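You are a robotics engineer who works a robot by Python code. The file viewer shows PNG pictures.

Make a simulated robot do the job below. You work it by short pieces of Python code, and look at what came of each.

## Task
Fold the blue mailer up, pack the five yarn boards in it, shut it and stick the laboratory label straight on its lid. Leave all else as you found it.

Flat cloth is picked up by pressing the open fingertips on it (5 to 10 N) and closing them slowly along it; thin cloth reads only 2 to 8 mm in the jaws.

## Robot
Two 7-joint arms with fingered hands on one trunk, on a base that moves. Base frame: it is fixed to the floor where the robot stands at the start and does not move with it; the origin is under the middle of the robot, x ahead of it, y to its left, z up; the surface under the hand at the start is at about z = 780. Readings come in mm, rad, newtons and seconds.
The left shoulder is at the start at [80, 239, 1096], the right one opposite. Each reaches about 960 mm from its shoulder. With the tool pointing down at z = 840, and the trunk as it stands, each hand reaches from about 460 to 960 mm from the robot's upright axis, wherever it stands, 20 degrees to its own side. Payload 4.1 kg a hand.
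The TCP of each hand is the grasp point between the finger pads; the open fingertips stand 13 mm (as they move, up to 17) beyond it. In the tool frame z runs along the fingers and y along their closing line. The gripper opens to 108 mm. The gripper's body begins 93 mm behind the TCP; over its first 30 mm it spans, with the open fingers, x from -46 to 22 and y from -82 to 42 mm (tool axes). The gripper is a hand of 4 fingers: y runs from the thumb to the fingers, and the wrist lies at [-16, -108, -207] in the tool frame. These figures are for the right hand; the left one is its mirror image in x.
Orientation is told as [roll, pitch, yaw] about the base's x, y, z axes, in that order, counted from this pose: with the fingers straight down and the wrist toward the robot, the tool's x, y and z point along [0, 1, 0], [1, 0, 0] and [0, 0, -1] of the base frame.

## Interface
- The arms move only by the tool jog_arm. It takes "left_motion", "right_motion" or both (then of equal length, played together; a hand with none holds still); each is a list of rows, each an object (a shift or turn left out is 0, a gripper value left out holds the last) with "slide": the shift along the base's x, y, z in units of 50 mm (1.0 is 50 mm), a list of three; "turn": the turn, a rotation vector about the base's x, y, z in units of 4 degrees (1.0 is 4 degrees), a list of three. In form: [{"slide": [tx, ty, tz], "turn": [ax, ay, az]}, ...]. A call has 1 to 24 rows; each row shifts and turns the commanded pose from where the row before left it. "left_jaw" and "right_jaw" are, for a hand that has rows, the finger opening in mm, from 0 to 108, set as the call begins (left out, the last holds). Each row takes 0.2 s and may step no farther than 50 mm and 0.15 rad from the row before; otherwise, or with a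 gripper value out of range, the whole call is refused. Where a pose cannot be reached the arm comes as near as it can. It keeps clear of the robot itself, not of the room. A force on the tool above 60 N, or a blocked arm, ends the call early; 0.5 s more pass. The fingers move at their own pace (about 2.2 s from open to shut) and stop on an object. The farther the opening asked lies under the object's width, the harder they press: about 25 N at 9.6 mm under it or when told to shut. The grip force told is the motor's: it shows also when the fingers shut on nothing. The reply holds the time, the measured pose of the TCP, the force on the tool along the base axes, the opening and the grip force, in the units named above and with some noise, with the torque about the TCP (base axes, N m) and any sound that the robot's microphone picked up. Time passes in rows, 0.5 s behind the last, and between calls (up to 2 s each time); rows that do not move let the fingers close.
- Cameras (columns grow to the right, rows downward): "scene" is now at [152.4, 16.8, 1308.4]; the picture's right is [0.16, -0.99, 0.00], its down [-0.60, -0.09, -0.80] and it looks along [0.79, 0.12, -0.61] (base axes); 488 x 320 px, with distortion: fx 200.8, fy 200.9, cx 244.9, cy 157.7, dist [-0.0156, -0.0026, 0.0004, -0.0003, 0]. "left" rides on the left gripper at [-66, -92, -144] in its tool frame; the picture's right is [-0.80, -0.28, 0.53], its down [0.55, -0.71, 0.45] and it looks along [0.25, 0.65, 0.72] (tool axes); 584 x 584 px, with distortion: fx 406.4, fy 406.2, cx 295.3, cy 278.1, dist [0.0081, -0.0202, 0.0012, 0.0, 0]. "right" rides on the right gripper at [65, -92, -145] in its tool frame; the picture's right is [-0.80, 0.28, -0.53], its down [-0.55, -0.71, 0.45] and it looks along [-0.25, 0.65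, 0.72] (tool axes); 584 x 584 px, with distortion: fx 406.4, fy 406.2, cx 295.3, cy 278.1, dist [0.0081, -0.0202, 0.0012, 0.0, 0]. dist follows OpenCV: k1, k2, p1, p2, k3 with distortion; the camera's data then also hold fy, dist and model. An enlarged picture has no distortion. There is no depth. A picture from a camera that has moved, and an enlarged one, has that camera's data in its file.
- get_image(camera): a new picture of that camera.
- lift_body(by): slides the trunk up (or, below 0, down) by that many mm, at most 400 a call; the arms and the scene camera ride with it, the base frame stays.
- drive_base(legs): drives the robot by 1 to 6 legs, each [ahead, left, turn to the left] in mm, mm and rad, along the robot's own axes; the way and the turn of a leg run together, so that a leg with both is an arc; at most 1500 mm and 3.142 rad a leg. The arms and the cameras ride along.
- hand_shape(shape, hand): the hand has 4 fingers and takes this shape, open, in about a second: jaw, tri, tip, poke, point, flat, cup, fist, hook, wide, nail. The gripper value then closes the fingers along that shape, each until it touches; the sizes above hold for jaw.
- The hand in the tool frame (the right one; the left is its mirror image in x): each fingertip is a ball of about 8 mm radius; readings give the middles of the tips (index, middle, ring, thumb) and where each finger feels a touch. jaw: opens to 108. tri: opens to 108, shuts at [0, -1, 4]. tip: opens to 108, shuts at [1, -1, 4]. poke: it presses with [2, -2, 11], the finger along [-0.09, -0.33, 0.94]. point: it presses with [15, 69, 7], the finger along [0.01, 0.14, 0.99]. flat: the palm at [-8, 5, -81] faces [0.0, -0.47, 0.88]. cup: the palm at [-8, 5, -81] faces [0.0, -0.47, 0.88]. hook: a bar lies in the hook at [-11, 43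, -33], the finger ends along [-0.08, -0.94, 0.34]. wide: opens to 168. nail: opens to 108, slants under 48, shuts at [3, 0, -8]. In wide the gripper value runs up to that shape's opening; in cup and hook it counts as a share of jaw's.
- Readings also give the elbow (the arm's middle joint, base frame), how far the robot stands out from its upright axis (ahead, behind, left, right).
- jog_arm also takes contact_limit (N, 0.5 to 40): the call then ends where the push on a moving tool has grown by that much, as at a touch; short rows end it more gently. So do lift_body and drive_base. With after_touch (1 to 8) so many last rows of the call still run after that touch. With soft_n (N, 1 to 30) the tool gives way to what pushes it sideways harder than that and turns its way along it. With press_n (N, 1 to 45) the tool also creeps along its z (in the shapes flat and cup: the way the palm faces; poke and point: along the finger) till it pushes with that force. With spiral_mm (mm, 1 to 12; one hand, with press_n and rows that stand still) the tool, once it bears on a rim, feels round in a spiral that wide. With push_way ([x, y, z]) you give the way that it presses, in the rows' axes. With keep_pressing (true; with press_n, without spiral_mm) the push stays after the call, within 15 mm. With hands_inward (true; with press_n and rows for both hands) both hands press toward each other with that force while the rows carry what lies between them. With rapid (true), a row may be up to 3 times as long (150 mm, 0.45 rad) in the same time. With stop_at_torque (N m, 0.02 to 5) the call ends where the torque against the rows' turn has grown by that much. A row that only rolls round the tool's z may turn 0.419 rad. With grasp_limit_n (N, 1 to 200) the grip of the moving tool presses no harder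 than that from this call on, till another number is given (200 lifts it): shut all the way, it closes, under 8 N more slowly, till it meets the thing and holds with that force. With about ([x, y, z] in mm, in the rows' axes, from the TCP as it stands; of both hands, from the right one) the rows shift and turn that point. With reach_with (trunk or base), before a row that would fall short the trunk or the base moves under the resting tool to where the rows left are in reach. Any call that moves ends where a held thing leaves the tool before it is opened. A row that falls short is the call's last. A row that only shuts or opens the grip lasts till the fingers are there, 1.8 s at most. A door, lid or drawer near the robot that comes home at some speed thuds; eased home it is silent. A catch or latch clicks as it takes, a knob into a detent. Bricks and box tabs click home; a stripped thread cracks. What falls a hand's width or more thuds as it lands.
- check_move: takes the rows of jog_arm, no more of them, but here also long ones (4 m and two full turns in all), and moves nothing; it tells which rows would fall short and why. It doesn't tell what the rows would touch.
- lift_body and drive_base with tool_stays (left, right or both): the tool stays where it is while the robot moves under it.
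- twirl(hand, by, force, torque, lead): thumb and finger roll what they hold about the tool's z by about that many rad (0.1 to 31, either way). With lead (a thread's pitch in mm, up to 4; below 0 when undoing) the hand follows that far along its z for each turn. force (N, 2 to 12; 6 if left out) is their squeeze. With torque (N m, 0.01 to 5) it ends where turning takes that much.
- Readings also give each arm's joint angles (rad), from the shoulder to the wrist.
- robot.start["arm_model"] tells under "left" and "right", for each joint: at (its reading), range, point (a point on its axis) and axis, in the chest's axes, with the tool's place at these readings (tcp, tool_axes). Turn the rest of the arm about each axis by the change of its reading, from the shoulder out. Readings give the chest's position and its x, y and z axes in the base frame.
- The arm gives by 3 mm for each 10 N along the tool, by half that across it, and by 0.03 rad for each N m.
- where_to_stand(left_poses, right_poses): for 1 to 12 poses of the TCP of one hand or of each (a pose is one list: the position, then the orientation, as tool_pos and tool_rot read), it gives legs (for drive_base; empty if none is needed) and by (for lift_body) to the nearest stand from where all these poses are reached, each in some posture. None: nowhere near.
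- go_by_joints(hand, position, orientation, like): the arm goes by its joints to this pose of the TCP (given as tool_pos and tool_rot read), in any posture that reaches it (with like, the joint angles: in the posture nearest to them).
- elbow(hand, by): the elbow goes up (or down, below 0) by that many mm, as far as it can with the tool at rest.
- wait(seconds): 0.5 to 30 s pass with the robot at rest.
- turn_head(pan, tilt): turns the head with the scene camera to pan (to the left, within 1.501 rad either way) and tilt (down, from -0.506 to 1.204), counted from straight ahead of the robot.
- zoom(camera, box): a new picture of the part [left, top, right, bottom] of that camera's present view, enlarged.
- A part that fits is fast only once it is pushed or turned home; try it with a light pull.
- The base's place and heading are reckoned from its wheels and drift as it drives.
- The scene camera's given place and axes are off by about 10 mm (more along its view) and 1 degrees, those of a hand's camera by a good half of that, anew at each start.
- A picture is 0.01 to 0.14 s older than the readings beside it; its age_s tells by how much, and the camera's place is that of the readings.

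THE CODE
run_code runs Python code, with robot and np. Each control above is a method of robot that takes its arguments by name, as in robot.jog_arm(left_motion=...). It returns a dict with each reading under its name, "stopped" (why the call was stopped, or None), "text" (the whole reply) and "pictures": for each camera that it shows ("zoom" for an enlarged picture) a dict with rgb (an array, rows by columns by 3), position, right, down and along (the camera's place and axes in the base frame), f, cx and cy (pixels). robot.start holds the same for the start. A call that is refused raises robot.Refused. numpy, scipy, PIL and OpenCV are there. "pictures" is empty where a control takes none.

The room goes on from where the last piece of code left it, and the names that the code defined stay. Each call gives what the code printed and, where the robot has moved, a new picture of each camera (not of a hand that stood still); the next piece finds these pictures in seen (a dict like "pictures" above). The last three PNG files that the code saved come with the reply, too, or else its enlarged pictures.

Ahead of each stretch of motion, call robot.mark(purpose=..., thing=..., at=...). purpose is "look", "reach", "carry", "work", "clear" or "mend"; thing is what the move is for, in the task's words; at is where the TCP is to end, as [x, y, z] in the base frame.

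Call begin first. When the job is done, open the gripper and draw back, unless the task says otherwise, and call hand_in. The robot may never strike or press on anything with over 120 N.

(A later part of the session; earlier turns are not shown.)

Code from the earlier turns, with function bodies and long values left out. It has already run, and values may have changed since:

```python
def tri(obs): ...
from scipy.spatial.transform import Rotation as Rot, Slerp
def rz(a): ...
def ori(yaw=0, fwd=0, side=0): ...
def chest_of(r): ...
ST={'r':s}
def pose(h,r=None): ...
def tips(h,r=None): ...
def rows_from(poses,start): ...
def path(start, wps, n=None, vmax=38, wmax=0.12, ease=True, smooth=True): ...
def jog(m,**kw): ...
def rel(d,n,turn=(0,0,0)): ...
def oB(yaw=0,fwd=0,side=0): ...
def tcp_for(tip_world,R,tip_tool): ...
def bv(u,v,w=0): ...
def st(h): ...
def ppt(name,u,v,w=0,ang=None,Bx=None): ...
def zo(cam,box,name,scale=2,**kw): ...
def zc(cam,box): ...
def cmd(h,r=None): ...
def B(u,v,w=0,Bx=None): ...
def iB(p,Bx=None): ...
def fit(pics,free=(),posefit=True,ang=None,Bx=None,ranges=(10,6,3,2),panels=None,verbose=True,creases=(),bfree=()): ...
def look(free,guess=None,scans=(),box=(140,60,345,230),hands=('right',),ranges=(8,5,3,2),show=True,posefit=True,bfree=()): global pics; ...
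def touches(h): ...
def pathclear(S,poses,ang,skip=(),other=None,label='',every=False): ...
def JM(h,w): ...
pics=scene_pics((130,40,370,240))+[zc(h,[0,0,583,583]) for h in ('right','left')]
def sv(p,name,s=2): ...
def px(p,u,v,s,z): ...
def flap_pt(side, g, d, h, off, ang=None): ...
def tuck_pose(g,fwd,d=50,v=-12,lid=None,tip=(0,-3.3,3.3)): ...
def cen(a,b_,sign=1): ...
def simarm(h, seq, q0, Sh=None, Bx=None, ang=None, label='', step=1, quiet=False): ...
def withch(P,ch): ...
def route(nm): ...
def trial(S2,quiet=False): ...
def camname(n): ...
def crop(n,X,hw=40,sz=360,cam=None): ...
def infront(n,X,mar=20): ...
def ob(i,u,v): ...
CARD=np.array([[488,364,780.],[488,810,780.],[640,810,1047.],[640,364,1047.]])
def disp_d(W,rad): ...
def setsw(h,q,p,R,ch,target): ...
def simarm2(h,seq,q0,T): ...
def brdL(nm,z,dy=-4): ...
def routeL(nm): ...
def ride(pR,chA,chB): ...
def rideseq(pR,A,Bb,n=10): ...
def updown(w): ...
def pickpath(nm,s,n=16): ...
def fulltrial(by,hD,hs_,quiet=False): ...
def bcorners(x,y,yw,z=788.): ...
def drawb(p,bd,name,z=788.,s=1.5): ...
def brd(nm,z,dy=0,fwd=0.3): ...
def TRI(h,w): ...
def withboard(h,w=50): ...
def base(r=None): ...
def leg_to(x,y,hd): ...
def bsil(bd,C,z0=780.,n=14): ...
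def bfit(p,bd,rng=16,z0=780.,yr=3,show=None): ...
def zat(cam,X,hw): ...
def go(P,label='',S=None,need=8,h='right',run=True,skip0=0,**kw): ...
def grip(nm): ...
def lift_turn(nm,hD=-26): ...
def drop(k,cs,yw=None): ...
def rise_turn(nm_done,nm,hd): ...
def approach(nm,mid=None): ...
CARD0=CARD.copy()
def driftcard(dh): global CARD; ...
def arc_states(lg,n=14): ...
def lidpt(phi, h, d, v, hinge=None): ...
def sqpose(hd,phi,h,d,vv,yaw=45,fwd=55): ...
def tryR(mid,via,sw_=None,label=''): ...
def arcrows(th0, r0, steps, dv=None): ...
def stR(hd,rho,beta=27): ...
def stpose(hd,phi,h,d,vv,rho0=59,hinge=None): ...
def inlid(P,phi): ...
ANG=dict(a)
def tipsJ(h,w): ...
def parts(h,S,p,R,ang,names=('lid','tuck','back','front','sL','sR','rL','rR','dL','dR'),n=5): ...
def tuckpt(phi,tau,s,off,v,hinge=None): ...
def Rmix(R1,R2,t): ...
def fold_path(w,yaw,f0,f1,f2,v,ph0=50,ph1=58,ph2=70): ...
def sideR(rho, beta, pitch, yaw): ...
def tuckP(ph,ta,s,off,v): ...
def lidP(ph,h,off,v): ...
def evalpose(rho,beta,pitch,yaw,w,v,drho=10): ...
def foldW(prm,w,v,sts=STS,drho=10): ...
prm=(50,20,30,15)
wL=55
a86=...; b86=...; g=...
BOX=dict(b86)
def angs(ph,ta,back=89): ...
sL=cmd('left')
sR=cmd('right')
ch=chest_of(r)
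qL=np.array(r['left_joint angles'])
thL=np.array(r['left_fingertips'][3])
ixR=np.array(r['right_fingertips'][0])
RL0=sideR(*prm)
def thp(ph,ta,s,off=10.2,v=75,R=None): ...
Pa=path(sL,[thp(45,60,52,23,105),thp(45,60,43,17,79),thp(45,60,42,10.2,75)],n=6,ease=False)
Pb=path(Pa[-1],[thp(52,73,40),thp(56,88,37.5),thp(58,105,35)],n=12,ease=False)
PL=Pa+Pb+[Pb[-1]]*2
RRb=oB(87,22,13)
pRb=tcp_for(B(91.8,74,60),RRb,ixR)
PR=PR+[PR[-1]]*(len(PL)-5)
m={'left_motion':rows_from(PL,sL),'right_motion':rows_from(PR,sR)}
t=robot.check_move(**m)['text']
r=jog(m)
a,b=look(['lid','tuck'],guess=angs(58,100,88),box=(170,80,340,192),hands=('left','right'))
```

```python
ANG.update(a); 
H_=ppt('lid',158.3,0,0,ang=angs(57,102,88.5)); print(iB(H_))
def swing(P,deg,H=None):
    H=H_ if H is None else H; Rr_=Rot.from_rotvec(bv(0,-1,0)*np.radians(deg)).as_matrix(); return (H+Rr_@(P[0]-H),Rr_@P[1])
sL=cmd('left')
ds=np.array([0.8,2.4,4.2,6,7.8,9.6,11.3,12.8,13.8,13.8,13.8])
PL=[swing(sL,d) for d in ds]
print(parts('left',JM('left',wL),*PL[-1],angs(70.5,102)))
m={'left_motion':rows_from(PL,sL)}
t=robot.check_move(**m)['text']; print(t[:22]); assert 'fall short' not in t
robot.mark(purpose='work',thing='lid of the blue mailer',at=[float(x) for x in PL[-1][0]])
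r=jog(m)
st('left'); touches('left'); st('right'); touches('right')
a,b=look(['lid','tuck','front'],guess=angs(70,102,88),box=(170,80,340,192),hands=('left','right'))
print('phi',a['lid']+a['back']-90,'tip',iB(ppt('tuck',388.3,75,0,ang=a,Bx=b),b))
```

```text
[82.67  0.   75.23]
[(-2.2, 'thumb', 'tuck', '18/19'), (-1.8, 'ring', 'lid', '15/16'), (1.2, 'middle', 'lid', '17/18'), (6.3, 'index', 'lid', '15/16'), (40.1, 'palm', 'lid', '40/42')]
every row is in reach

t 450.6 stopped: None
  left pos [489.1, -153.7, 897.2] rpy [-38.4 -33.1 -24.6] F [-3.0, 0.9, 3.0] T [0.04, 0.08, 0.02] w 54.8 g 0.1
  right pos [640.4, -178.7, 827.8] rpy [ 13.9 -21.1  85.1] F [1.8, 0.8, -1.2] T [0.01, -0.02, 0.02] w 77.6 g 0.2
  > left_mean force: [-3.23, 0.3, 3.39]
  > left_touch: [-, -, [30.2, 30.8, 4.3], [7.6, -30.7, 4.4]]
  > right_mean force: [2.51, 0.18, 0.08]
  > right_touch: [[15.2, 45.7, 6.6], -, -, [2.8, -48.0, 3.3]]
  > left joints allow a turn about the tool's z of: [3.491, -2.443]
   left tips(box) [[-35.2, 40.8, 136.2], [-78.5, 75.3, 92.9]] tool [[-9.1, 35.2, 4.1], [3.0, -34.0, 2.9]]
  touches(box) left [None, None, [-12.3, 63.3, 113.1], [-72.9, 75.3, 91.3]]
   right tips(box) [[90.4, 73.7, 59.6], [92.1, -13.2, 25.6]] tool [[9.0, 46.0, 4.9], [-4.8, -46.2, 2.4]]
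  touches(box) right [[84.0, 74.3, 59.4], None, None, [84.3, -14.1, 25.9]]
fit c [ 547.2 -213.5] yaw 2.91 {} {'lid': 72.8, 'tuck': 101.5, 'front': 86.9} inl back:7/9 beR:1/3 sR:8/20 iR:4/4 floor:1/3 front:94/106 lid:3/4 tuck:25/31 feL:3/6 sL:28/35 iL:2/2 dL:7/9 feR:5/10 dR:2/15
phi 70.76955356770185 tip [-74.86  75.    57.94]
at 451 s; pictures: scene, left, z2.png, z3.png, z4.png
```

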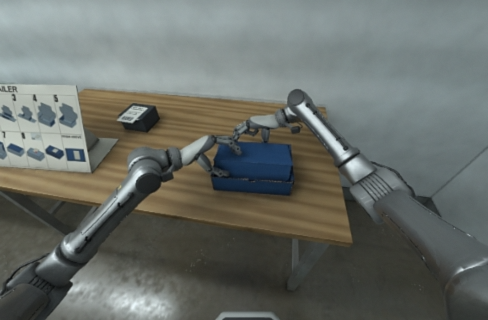

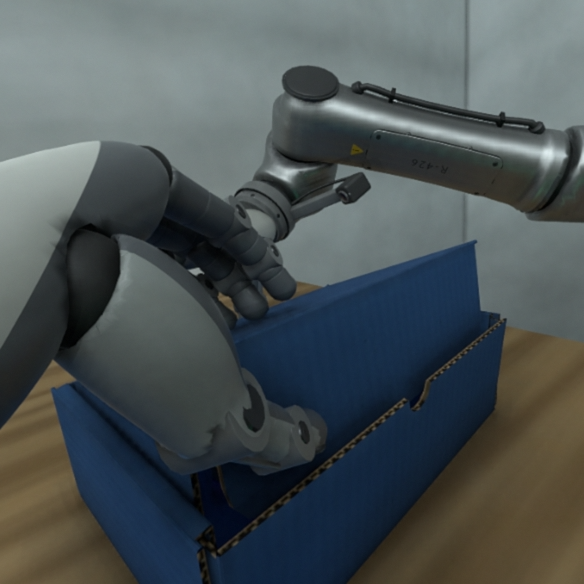

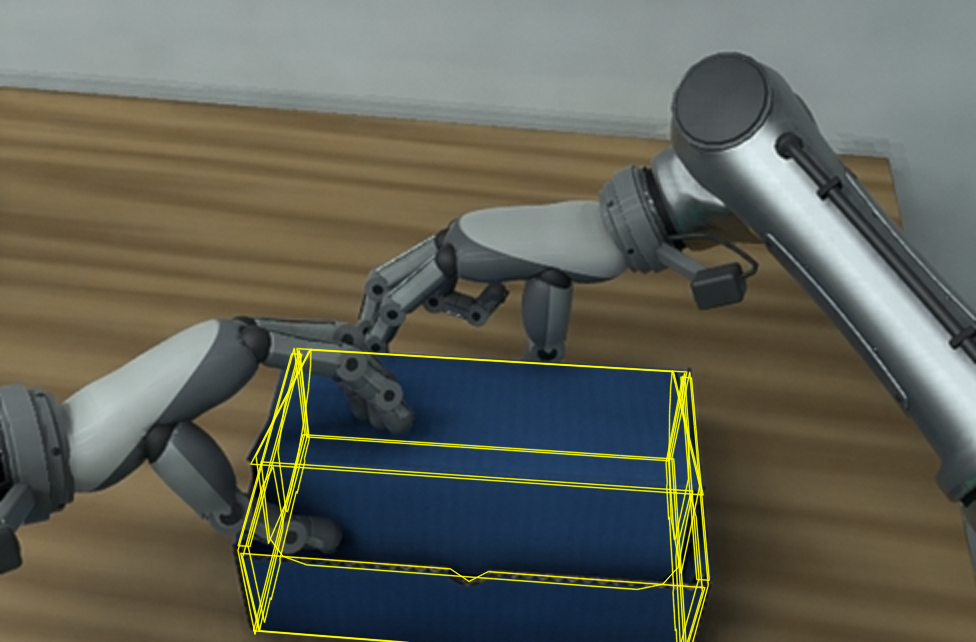

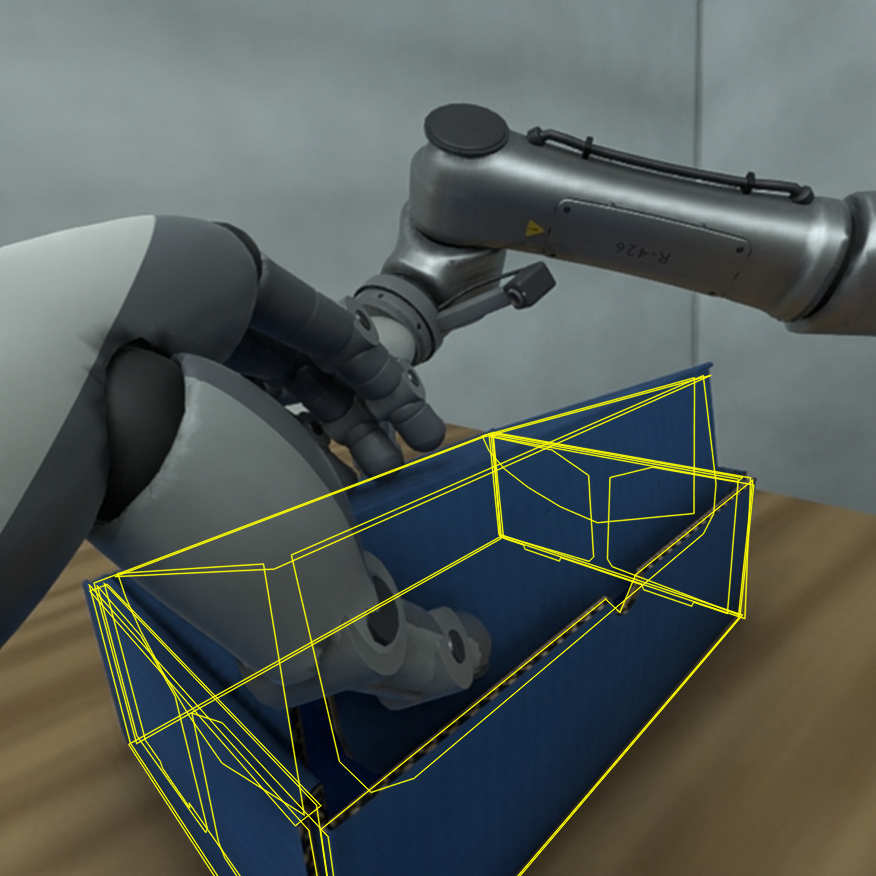

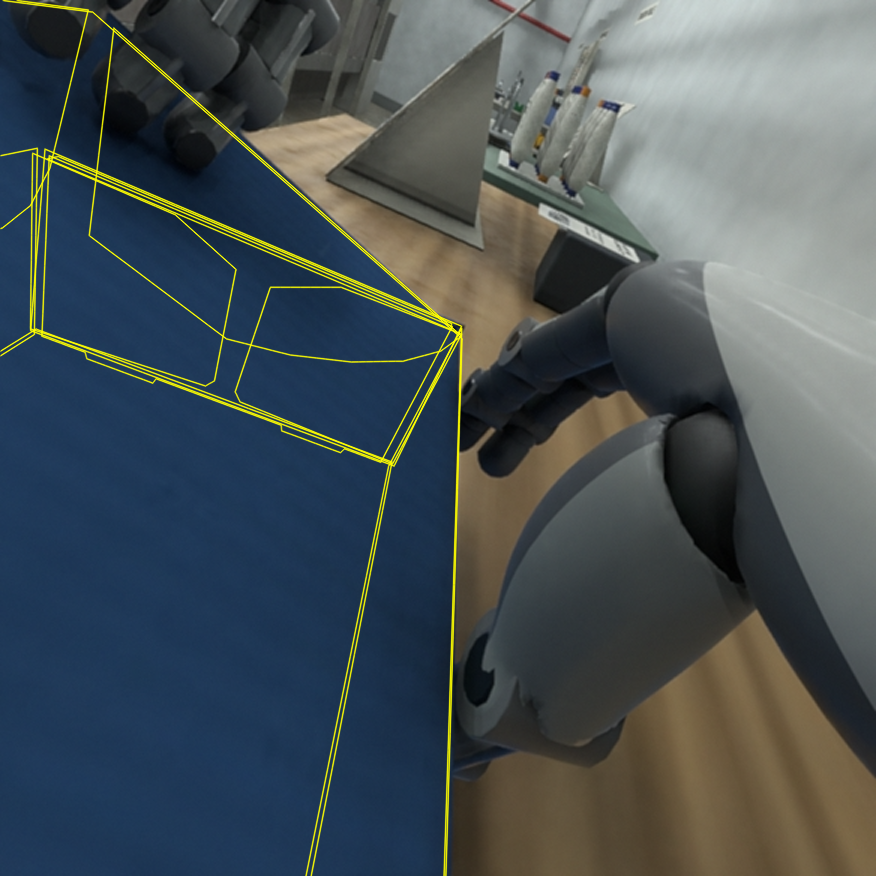

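```python
r=ST['r']; sL=cmd('left'); pL,RLm=pose('left'); rg0=np.array(r['left_fingertips'][2]); print(rg0, 'y tool in box',(RLm[:,1]@rz(BOX['yaw'])).round(2))
ring0=sL[0]+sL[1]@rg0; print('ring',iB(ring0))
def rotv(deg): return Rot.from_rotvec(bv(0,-1,0)*np.radians(deg)).as_matrix()
dw=32
seq=[(0.3,0.6,-5),(0.62,1.4,-10),(0.95,2.4,-14),(1,4,-16),(1,6.5,-16),(1,9,-15.5),(1,11.5,-15),(1,14,-14),(1,16,-13),(1,17.3,-12.5),(1,17.3,-12.5)]
PL=[]
for f,dphi,dr in seq:
    R=rotv(dr)@sL[1]; tip=H_+rotv(dphi)@(ring0-H_)
    p=tcp_for(tip,R,rg0+[0,f*dw/2,0]); PL.append((p,R))
    wj=55+f*dw; print(round(wj),round(70.8+dphi,1),'thumb',iB(p+R@tipsJ('left',wj)[1]).round(0),parts('left',JM('left',wj),p,R,angs(70.8+dphi,98-dphi*0.5),n=4))
print(parts('left',{'r':JM('left',87)['ring'][:-5]},*PL[-1],angs(88,90)))
simarm('left',withch(PL,chest_of(r)),np.array(r['left_joint angles']),Sh=JM('left',87),ang=angs(88,90))
m={'left_motion':rows_from(PL,sL)}; print([round(np.linalg.norm(x['slide'])*50) for x in m['left_motion']])
```

```text
[27.1 36.4  1.1] y tool in box [ 0.74 -0.39  0.55]
ring [ -9.98  61.46 119.23]
65 71.4 thumb [-88.  80.  91.] [(0.6, 'ring', 'lid', '15/16'), (4.0, 'thumb', 'tuck', '18/19'), (5.0, 'middle', 'lid', '17/18'), (11.7, 'index', 'lid', '15/16')]
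75 72.2 thumb [-99.  84.  92.] [(0.6, 'ring', 'lid', '15/16'), (6.4, 'middle', 'lid', '17/18'), (12.8, 'thumb', 'front', '18/19'), (14.4, 'index', 'lid', '15/16')]
85 73.2 thumb [-110.   89.   93.] [(0.7, 'ring', 'lid', '15/16'), (7.5, 'middle', 'lid', '17/18'), (16.7, 'index', 'lid', '15/16'), (21.0, 'thumb', 'front', '18/19')]
87 74.8 thumb [-113.   89.   93.] [(0.7, 'ring', 'lid', '15/16'), (8.2, 'middle', 'lid', '17/18'), (18.3, 'index', 'lid', '15/16'), (23.7, 'thumb', 'front', '18/19')]
87 77.3 thumb [-115.   89.   89.] [(0.7, 'ring', 'lid', '15/16'), (8.8, 'middle', 'lid', '17/18'), (19.4, 'index', 'lid', '15/16'), (23.0, 'thumb', 'front', '18/19')]
87 79.8 thumb [-116.   89.   83.] [(0.7, 'ring', 'lid', '15/16'), (9.2, 'middle', 'lid', '17/18'), (20.2, 'index', 'lid', '15/16'), (22.4, 'thumb', 'front', '18/19')]
87 82.3 thumb [-117.   89.   78.] [(0.7, 'ring', 'lid', '15/16'), (9.5, 'middle', 'lid', '17/18'), (21.0, 'index', 'lid', '15/16'), (22.4, 'thumb', 'front', '18/19')]
87 84.8 thumb [-117.   89.   72.] [(0.7, 'ring', 'lid', '15/16'), (9.8, 'middle', 'lid', '17/18'), (21.5, 'index', 'lid', '15/16'), (23.1, 'thumb', 'front', '18/19')]
87 86.8 thumb [-118.   89.   67.] [(0.7, 'ring', 'lid', '15/16'), (10.0, 'middle', 'lid', '17/18'), (21.9, 'index', 'lid', '15/16'), (23.6, 'thumb', 'front', '18/19')]
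87 88.1 thumb [-118.   89.   64.] [(0.7, 'ring', 'lid', '15/16'), (10.2, 'middle', 'lid', '17/18'), (22.2, 'index', 'lid', '15/16'), (23.9, 'thumb', 'front', '18/19')]
87 88.1 thumb [-118.   89.   64.] [(0.7, 'ring', 'lid', '15/16'), (10.2, 'middle', 'lid', '17/18'), (22.2, 'index', 'lid', '15/16'), (23.9, 'thumb', 'front', '18/19')]
[(17.3, 'r', 'lid', '10/11')]
 q [ 0.28  0.65 -0.44  2.19  1.2  -0.8   0.38] sw [ 46. 444.] elb [ 89. 198. 857.] {'card': (298, 10), 'box': (141, 9), 'table': (116, 9), 'hcard': (302, 9), 'hbox': (1, 10), 'hdisp': (350, 6), 'wall': (527, 0), 'marg': (31, 2), 'err': (0, 10)}
[5, 5, 6, 2, 4, 5, 5, 5, 5, 3, 0]
at 451 s; pictures: none, as the robot has not moved
```

```python
t=robot.check_move(**m)['text']; print(t[:22]); assert 'fall short' not in t
robot.mark(purpose='work',thing='lid of the blue mailer',at=[float(x) for x in PL[-1][0]])
r=jog(m,left_jaw=87)
st('left'); touches('left'); st('right'); touches('right'); print(iB(tips('left'))[2])
a,b=look(['lid','front','back'],guess=angs(87,90,88),box=(170,80,340,192),hands=('left','right'))
print('phi',a['lid']+a['back']-90)
```

```text
every row is in reach

t 453.3 stopped: None
  left pos [467.3, -149.7, 872.1] rpy [-44.6 -22.1 -21.6] F [1.1, -1.4, 2.8] T [0.0, -0.22, -0.04] w 85.4 g 0.1
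  right pos [640.1, -179.0, 827.7] rpy [ 14.  -21.1  85.2] F [0.2, -0.8, -0.4] T [-0.04, -0.01, 0.01] w 79.7 g 0.0
  > left_touch: [-, -, [31.8, 52.3, 7.2], -]
  > left joints allow a turn about the tool's z of: [3.491, -2.269]
   left tips(box) [[-39.0, 40.4, 111.8], [-117.2, 89.3, 65.9]] tool [[-8.3, 51.0, 4.0], [5.4, -51.1, 1.7]]
  touches(box) left [None, None, [-16.4, 59.0, 84.1], None]
   right tips(box) [[90.9, 75.2, 59.8], [91.9, -13.9, 24.2]] tool [[8.3, 47.9, 5.3], [-5.2, -47.1, 3.3]]
  touches(box) right []
[-20.49  63.13  90.87]
fit c [ 545.9 -213.2] yaw 4.18 {} {'lid': 89.6, 'front': 85.5, 'back': 89.2} inl back:10/12 beL:6/6 sL:15/24 iL:2/4 sR:14/22 iR:5/10 front:69/99 lid:4/5 tuck:3/7 feL:6/9 dL:0/2 feR:3/5 beR:0/2 dR:4/5 floor:1/1
phi 88.71932401346041
at 453 s; pictures: scene, left, z2.png, z3.png, z4.png
```

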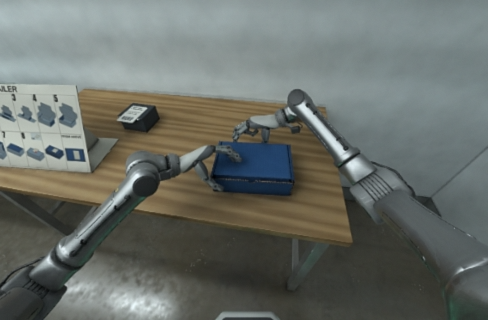

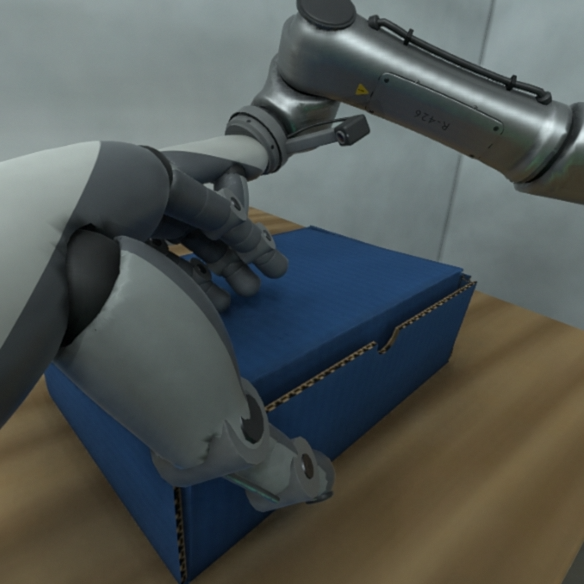

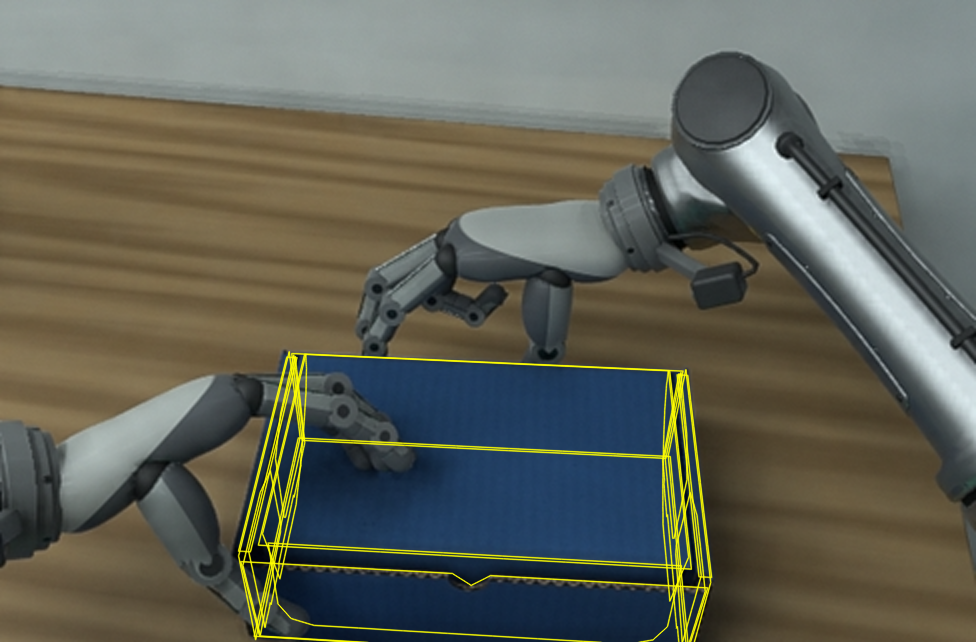

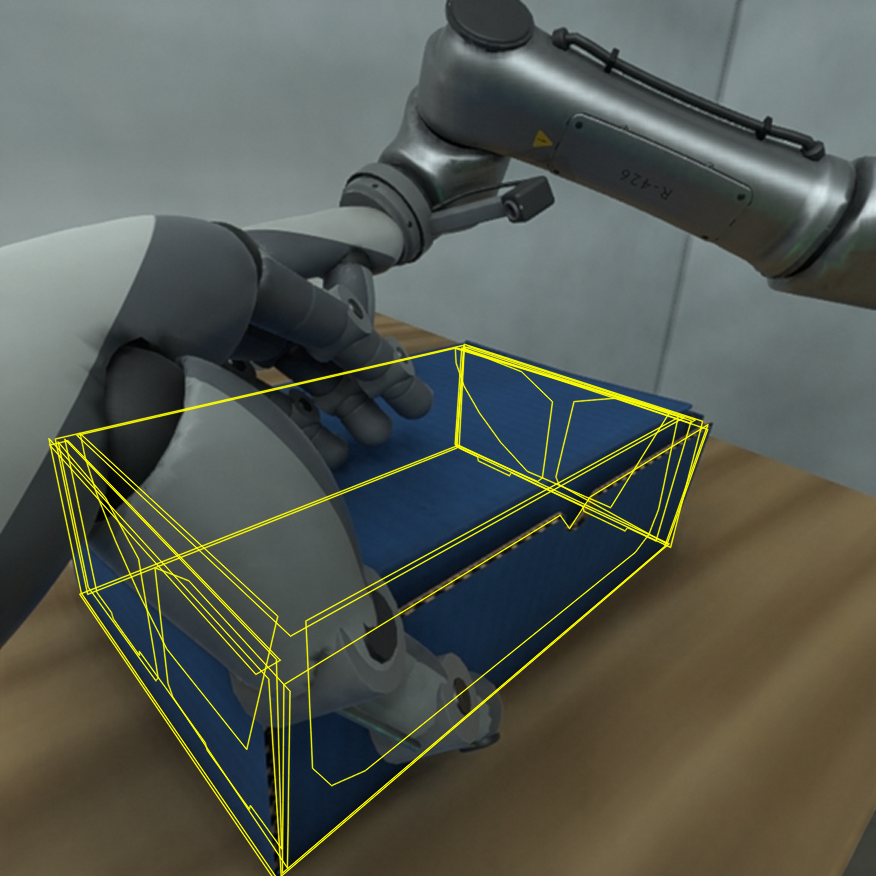

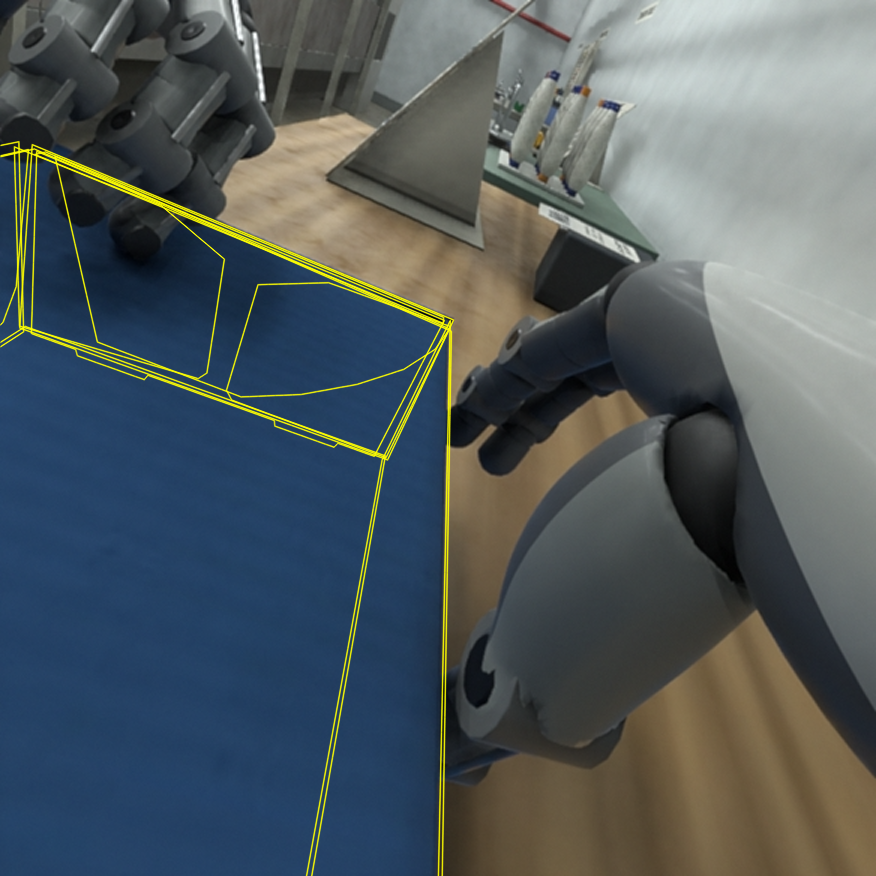

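```python
p0=pose('left')[0]
robot.mark(purpose='work',thing='lid of the blue mailer',at=[float(x) for x in p0+[0,0,-12]])
r=jog({'left_motion':rel([0,0,-15],6)},contact_limit=5)
st('left'); touches('left'); print(pose('left')[0]-p0, iB(tips('left'))[2])
zo('left',[100,150,583,583],'z3.png',scale=1.5,ang=angs(91,88,88)); sv(zc('left',[250,200,520,470]),'z4.png',1.5)
```

```text
t 455.1 stopped: stopped in row 6 (left hand): the force on the tool changed by as much as was asked; the commanded pose now lies on the row's line, as far along as the tool got
  left pos [465.8, -149.5, 864.3] rpy [-44.6 -22.6 -21.7] F [0.7, 0.5, 1.7] T [-0.01, -0.13, -0.04] w 85.4 g 0.1
  right pos [639.9, -178.8, 827.9] rpy [ 13.9 -21.1  85.3] F [-0.9, 0.7, 0.9] T [0.01, -0.01, -0.02] w 79.7 g 0.0
  > left_touch: [-, -, [32.4, 52.7, 8.6], -]
  > left joints allow a turn about the tool's z of: [3.491, -2.269]
  > stopped in row 6 (left hand): the force on the tool changed by as much as was asked; the commanded pose now lies on the row's line, as far along as the tool got
   left tips(box) [[-40.7, 40.7, 104.4], [-118.5, 89.6, 57.7]] tool [[-8.3, 51.0, 4.0], [5.4, -51.1, 1.7]]
  touches(box) left [None, None, [-17.3, 58.2, 75.6], None]
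[-1.5  0.2 -7.8] [-21.23  62.88  83.53]
at 455 s; pictures: scene, left, z3.png, z4.png
```

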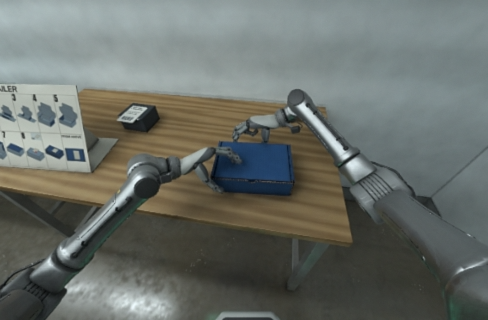

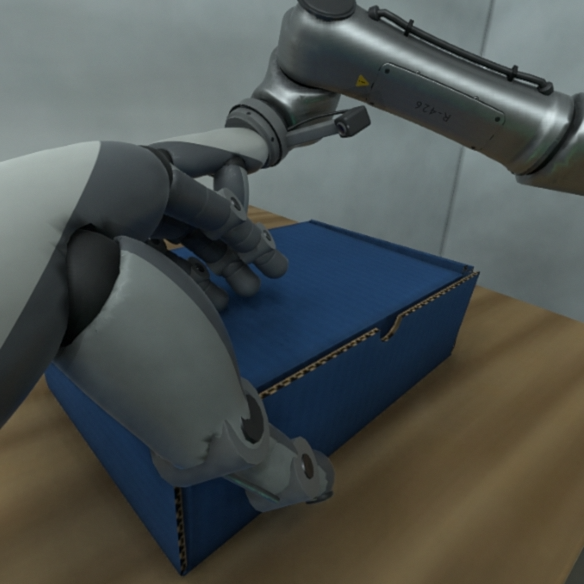

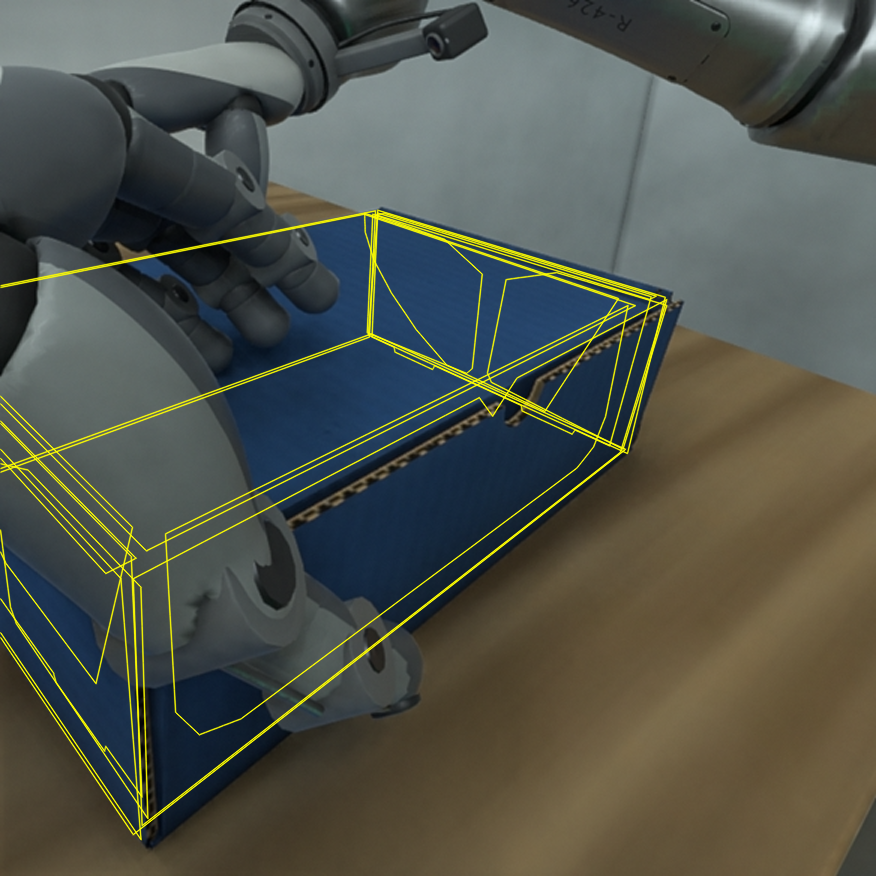

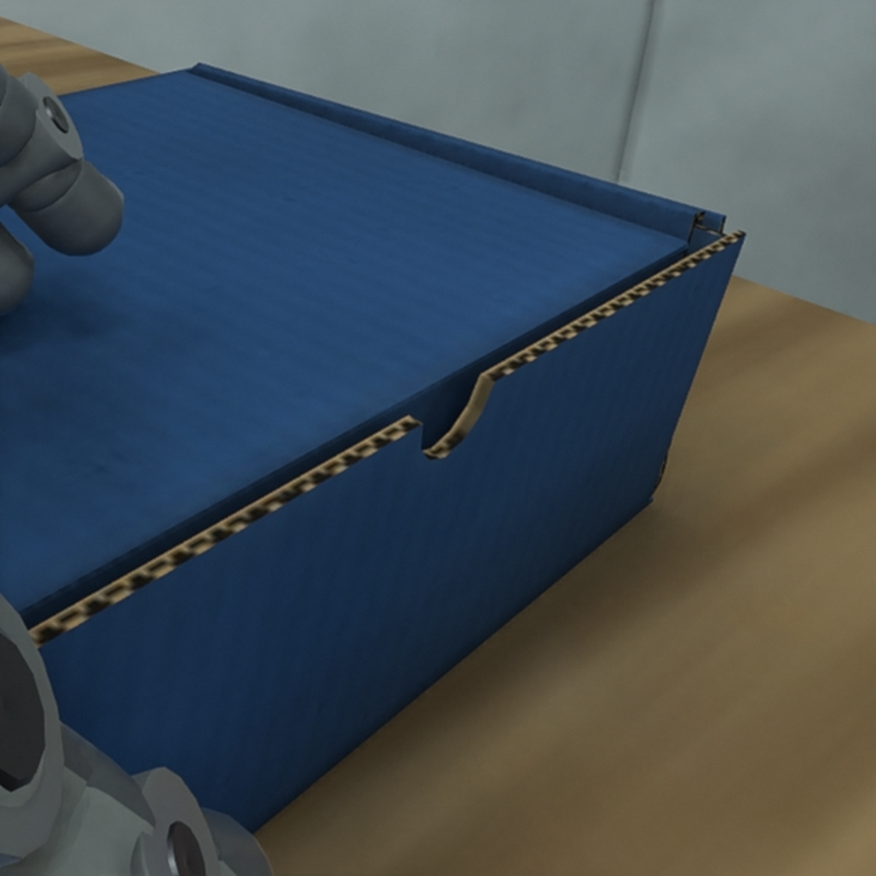

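```python
zS=zc('scene',[96,86,178,140]); sv(zS,'z1.png',2)
zR=zc('right',[330,100,470,240]); sv(zR,'z2.png',1.5)
zC=zc('scene',[0,70,183,190]); sv(zC,'z3.png',2)
print(CARD0, CARD)
```

```text
[[ 488.  364.  780.]
 [ 488.  810.  780.]
 [ 640.  810. 1047.]
 [ 640.  364. 1047.]] [[ 487.68  352.33  780.  ]
 [ 503.24  798.06  780.  ]
 [ 655.15  792.76 1047.  ]
 [ 639.59  347.03 1047.  ]]
at 455 s; pictures: z1.png, z2.png, z3.png
```

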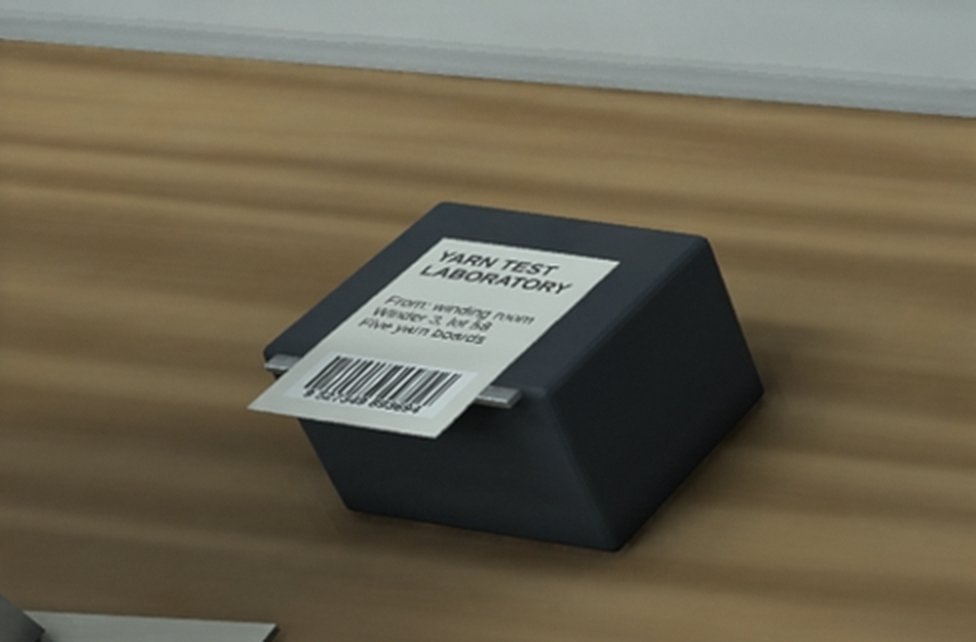

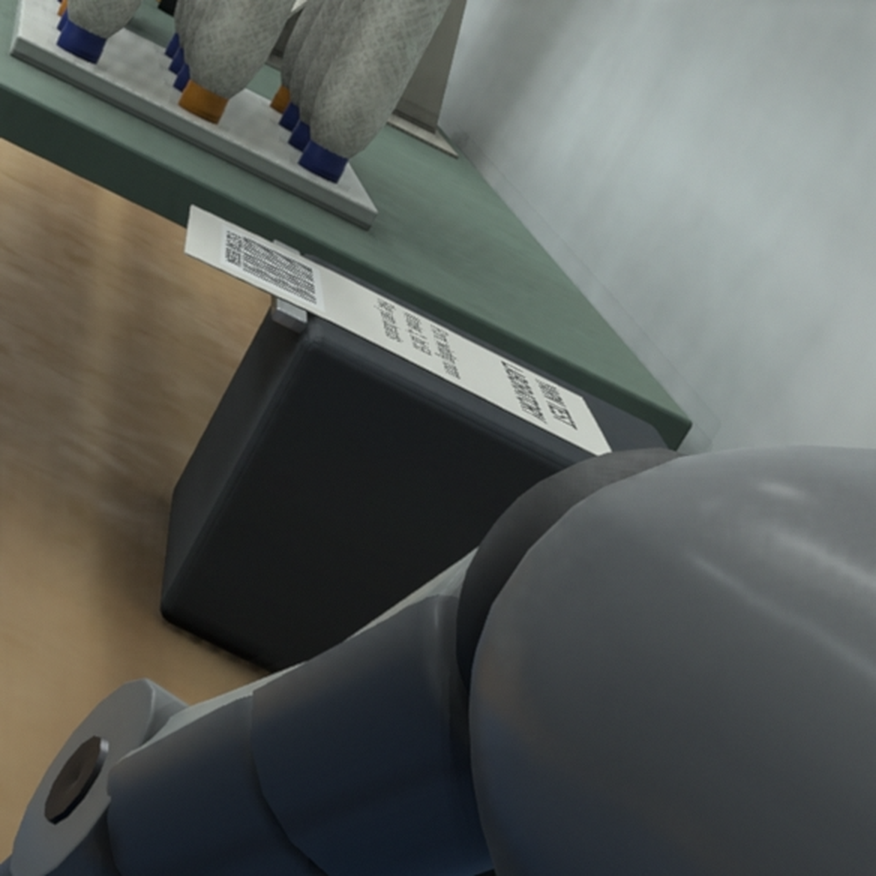

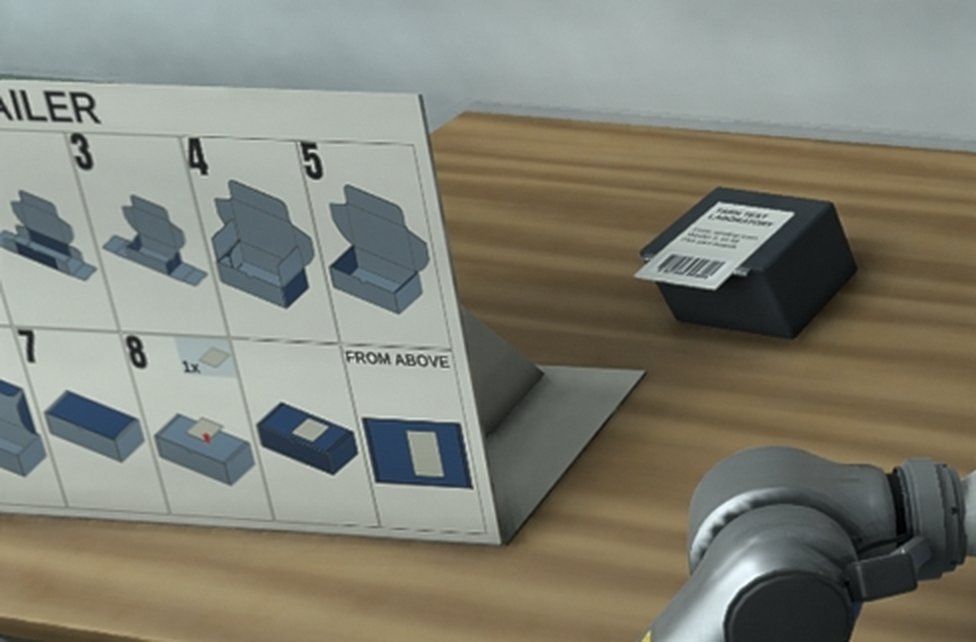

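```python
zA=zc('scene',[40,132,100,172]); sv(zA,'z1.png',2)
def uvS(u,v,s): return ((u+.5)/s-.5,(v+.5)/s-.5)
cS={'fL':(443,237),'fR':(620,261),'nR':(436,438),'nL':(247,407)}
for k,(u,v) in cS.items(): print(k,px(zS,u,v,2,853.5).round(1))
print('tri nR',tri([(zS,*uvS(436,438,2)),(zR,*uvS(185,252,1.5))]))
print('tri nL',tri([(zS,*uvS(247,407,2)),(zR,*uvS(192,205,1.5))]))
print('lip R',px(zS,509,402,2,853).round(1),'lip L',px(zS,264,364,2,853).round(1))
print('disp bottom nR',px(zS,616,551,2,780).round(1),'nL',px(zS,349,511,2,780).round(1),'fR',px(zS,765,395,2,780).round(1))
print('card bottom R',px(zC,501,544,2,780).round(1),'foot R',px(zC,646,371,2,782).round(1),'top R',px(zC,421,94,2,1045).round(1))
```

```text
fL [808.4 371.2 853.5]
fR [801.6 294.3 853.5]
nR [685.6 302.7 853.5]
nL [693.5 379.6 853.5]
tri nR (array([684.7 , 302.01, 854.  ]), [np.float64(0.15605874149606716), np.float64(0.15605874149624105)])
tri nL (array([691.51, 377.88, 854.34]), [np.float64(0.5571069005431408), np.float64(0.5571069005429738)])
lip R [709.9 289.1 853. ] lip L [719.6 390.1 853. ]
disp bottom nR [718.5 280.9 780. ] nL [727.2 396.  780. ] fR [822.9 269.8 780. ]
card bottom R [469.8 375.1 780. ] foot R [658.5 381.6 782. ] top R [ 615.9  376.1 1045. ]
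at 455 s; pictures: z1.png
```

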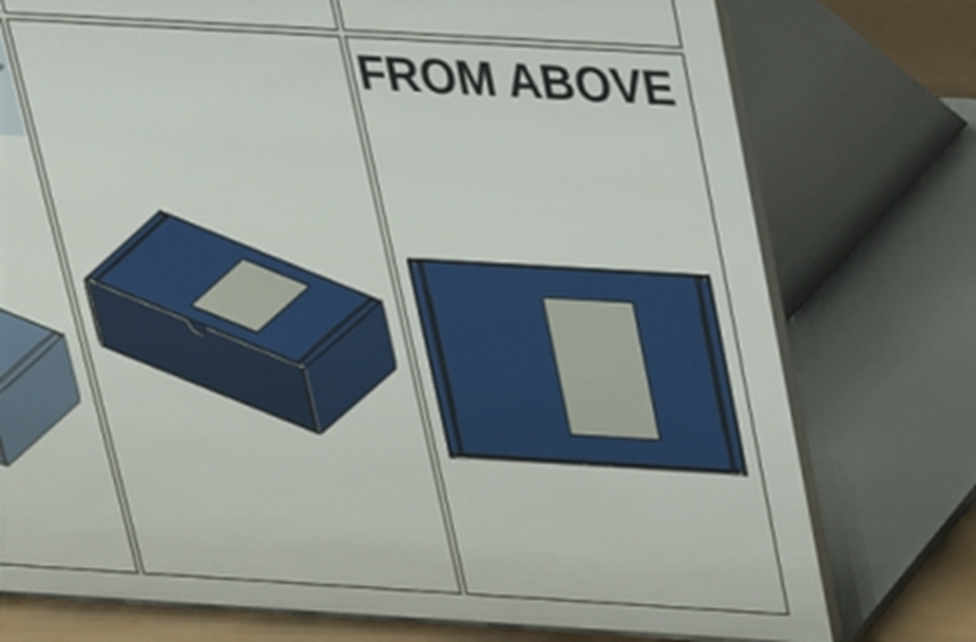

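```python
import cv2
src=np.float32([(408,258),(710,275),(747,475),(450,457)]); dst=np.float32([(83.4,127.5),(83.4,-127.5),(-83.4,-127.5),(-83.4,127.5)])
Hm=cv2.getPerspectiveTransform(src,dst)
lab=cv2.perspectiveTransform(np.float32([[(543,298),(633,302),(660,440),(571,434)]]),Hm)[0]; print(lab.round(1),lab.mean(0))
zB=zc('scene',[0,80,92,176]); sv(zB,'z1.png',2)
```

```text
[[ 56.4  18.6]
 [ 57.3 -57.7]
 [-57.9 -58.1]
 [-57.3  17.9]] [ -0.38 -19.8 ]
at 455 s; pictures: z1.png
```

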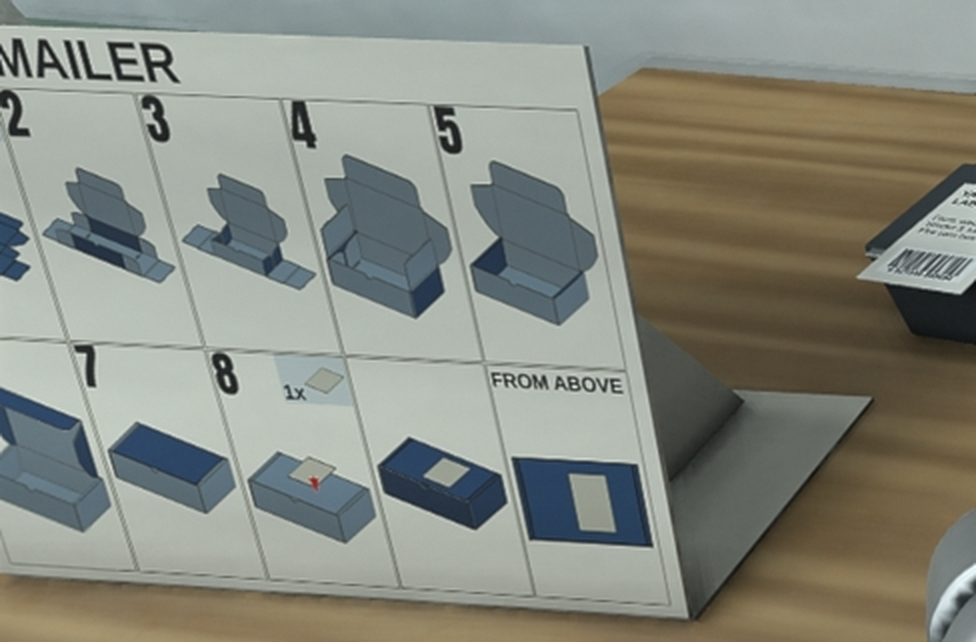

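```python
CARD=np.array([[470,374,780],[470,815,780],[617,815,1047],[617,374,1047.]])
LYAW=-4.6; LN=np.array([688.5,340.3,854.0])   # middle of the label's near edge
def LB(s,t,z=0): return LN+rz(LYAW)@np.array([s,t,z],float)
def boxd(W,c,hw): return np.linalg.norm(np.maximum(np.abs((W-c)@rz(LYAW))-hw,0),axis=1)
def disp_d(W,rad): return np.minimum(boxd(W,LB(87,0,-37),[54,59,37]),boxd(W,LB(31,0,-2.5),[6.5,51,2.5]))-rad
def table_d(W,rad): return np.hypot(np.maximum(345-W[:,0],0),np.maximum(W[:,2]-780,0))-rad
ANG=angs(91,88,89); ANG['front']=85.5
r=ST['r']; ch=chest_of(r); qL=np.array(r['left_joint angles']); sL=cmd('left')
for yaw,fwd,t in [(8,62,-10),(12,62,-10),(16,62,-8),(12,65,-10),(20,62,0)]:
    R=ori(yaw,fwd); p=LB(12,t,0)-R@np.array([0,0,3.5])
    P=path(sL,[(sL[0]+[-10,30,40],None),(np.array([520,120,915.]),R),(p-rz(yaw)@np.array([50,0,0]),R),(p,R)],n=24)
    q=simarm('left',withch(P,ch),qL,Sh=TRI('left',30),ang=ANG,label=str((yaw,fwd,t)))
    Rp_=rz(BOX['yaw']-LYAW)@ori(yaw,66); pp=B(-42,-20+t,115)
    P2=path((p,R),[(p+[-30,-20,60],None),(np.array([540,60,950.]),None),(pp+[0,0,40],Rp_),(pp,Rp_)],n=24)
    for dx,dy,dh in [(0,0,0),(-150,-50,5)]:
        bs=r['robot x, y, heading']; c2=(ch[0]+[dx,dy,0],rz(dh)@ch[1])
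        simarm('left',withch(P2[:12],ch)+withch(P2[12:],c2),q,Sh=TRI('left',0),ang=ANG,label='     place %d'%dx)
```

```text
(8, 62, -10) q [ 0.44  0.56 -0.08  1.14  0.33  0.15  0.24] sw [ 28. 650.] elb [152. 176. 866.] {'card': (27, 23), 'box': (158, 0), 'table': (26, 21), 'hcard': (14, 21), 'hbox': (10, 0), 'hdisp': (12, 23), 'wall': (359, 23), 'marg': (13, 7), 'err': (0, 23)}
     place 0 q [-0.11 -0.28 -0.63  1.71 -1.96 -0.66  1.52] sw [-19. 471.] elb [  -6. -157.  780.] {'card': (39, 0), 'box': (136, 14), 'table': (43, 0), 'hcard': (18, 0), 'hbox': (9, 23), 'hdisp': (18, 0), 'wall': (373, 0), 'marg': (3, 18), 'err': (0, 23)}
     place -150 q [ 0.33 -0.29 -0.38  1.3  -1.91 -0.58  1.68] sw [ -6. 568.] elb [ -23. -179.  808.] {'card': (39, 0), 'box': (136, 14), 'table': (43, 0), 'hcard': (18, 0), 'hbox': (9, 23), 'hdisp': (18, 0), 'wall': (373, 0), 'marg': (3, 20), 'err': (0, 23)}
(12, 62, -10) q [0.44 0.45 0.05 1.15 0.15 0.1  0.27] sw [ 18. 643.] elb [162. 145. 850.] {'card': (40, 23), 'box': (158, 0), 'table': (23, 21), 'hcard': (25, 21), 'hbox': (10, 0), 'hdisp': (12, 23), 'wall': (359, 23), 'marg': (12, 7), 'err': (0, 23)}
     place 0 q [-0.09 -0.3  -0.65  1.67 -1.98 -0.75  1.52] sw [-19. 482.] elb [   1. -165.  783.] {'card': (51, 0), 'box': (133, 14), 'table': (38, 0), 'hcard': (26, 0), 'hbox': (9, 23), 'hdisp': (18, 0), 'wall': (373, 0), 'marg': (3, 20), 'err': (0, 23)}
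     place -150 q [ 0.35 -0.31 -0.4   1.26 -1.91 -0.68  1.67] sw [ -6. 577.] elb [ -17. -185.  812.] {'card': (51, 0), 'box': (133, 14), 'table': (38, 0), 'hcard': (26, 0), 'hbox': (9, 23), 'hdisp': (18, 0), 'wall': (373, 0), 'marg': (3, 20), 'err': (0, 23)}
(16, 62, -8) q [ 0.46  0.36  0.17  1.14 -0.03  0.08  0.31] sw [  9. 638.] elb [174. 116. 841.] {'card': (52, 23), 'box': (158, 0), 'table': (18, 21), 'hcard': (32, 22), 'hbox': (11, 0), 'hdisp': (12, 23), 'wall': (358, 23), 'marg': (11, 7), 'err': (0, 23)}
     place 0 q [-0.06 -0.31 -0.66  1.63 -1.99 -0.85  1.51] sw [-18. 493.] elb [  11. -168.  785.] {'card': (62, 0), 'box': (130, 13), 'table': (32, 0), 'hcard': (32, 0), 'hbox': (9, 23), 'hdisp': (18, 0), 'wall': (372, 0), 'marg': (3, 20), 'err': (0, 23)}
     place -150 q [ 0.38 -0.32 -0.41  1.22 -1.91 -0.78  1.66] sw [ -5. 586.] elb [  -9. -190.  818.] {'card': (62, 0), 'box': (130, 13), 'table': (32, 0), 'hcard': (32, 0), 'hbox': (9, 23), 'hdisp': (18, 0), 'wall': (372, 0), 'marg': (3, 21), 'err': (0, 23)}
(12, 65, -10) q [0.44 0.44 0.06 1.12 0.18 0.18 0.23] sw [ 17. 649.] elb [164. 141. 849.] {'card': (38, 23), 'box': (158, 0), 'table': (13, 21), 'hcard': (26, 21), 'hbox': (10, 0), 'hdisp': (13, 23), 'wall': (360, 23), 'marg': (12, 6), 'err': (0, 23)}
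     place 0 q [-0.09 -0.3  -0.64  1.67 -1.99 -0.74  1.52] sw [-19. 482.] elb [   0. -166.  784.] {'card': (48, 0), 'box': (129, 14), 'table': (29, 0), 'hcard': (27, 0), 'hbox': (9, 23), 'hdisp': (17, 0), 'wall': (373, 0), 'marg': (3, 21), 'err': (0, 23)}
     place -150 q [ 0.35 -0.31 -0.39  1.26 -1.92 -0.68  1.67] sw [ -6. 577.] elb [ -17. -186.  813.] {'card': (48, 0), 'box': (129, 14), 'table': (29, 0), 'hcard': (27, 0), 'hbox': (9, 23), 'hdisp': (17, 0), 'wall': (373, 0), 'marg': (3, 21), 'err': (0, 23)}
(20, 62, 0) q [ 0.5   0.28  0.29  1.1  -0.22  0.08  0.36] sw [  0. 637.] elb [190.  91. 840.] {'card': (58, 23), 'box': (159, 0), 'table': (15, 21), 'hcard': (34, 22), 'hbox': (11, 0), 'hdisp': (12, 23), 'wall': (357, 23), 'marg': (10, 6), 'err': (0, 23)}
     place 0 q [-0.04 -0.32 -0.66  1.6  -1.99 -0.94  1.5 ] sw [-17. 500.] elb [  19. -170.  786.] {'card': (67, 0), 'box': (125, 13), 'table': (30, 0), 'hcard': (33, 0), 'hbox': (9, 23), 'hdisp': (18, 0), 'wall': (371, 0), 'marg': (3, 21), 'err': (0, 23)}
     place -150 q [ 0.4  -0.33 -0.41  1.18 -1.9  -0.87  1.65] sw [ -4. 593.] elb [  -2. -192.  822.] {'card': (67, 0), 'box': (125, 13), 'table': (30, 0), 'hcard': (33, 0), 'hbox': (9, 23), 'hdisp': (18, 0), 'wall': (371, 0), 'marg': (3, 21), 'err': (0, 23)}
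at 455 s; pictures: none, as the robot has not moved
```

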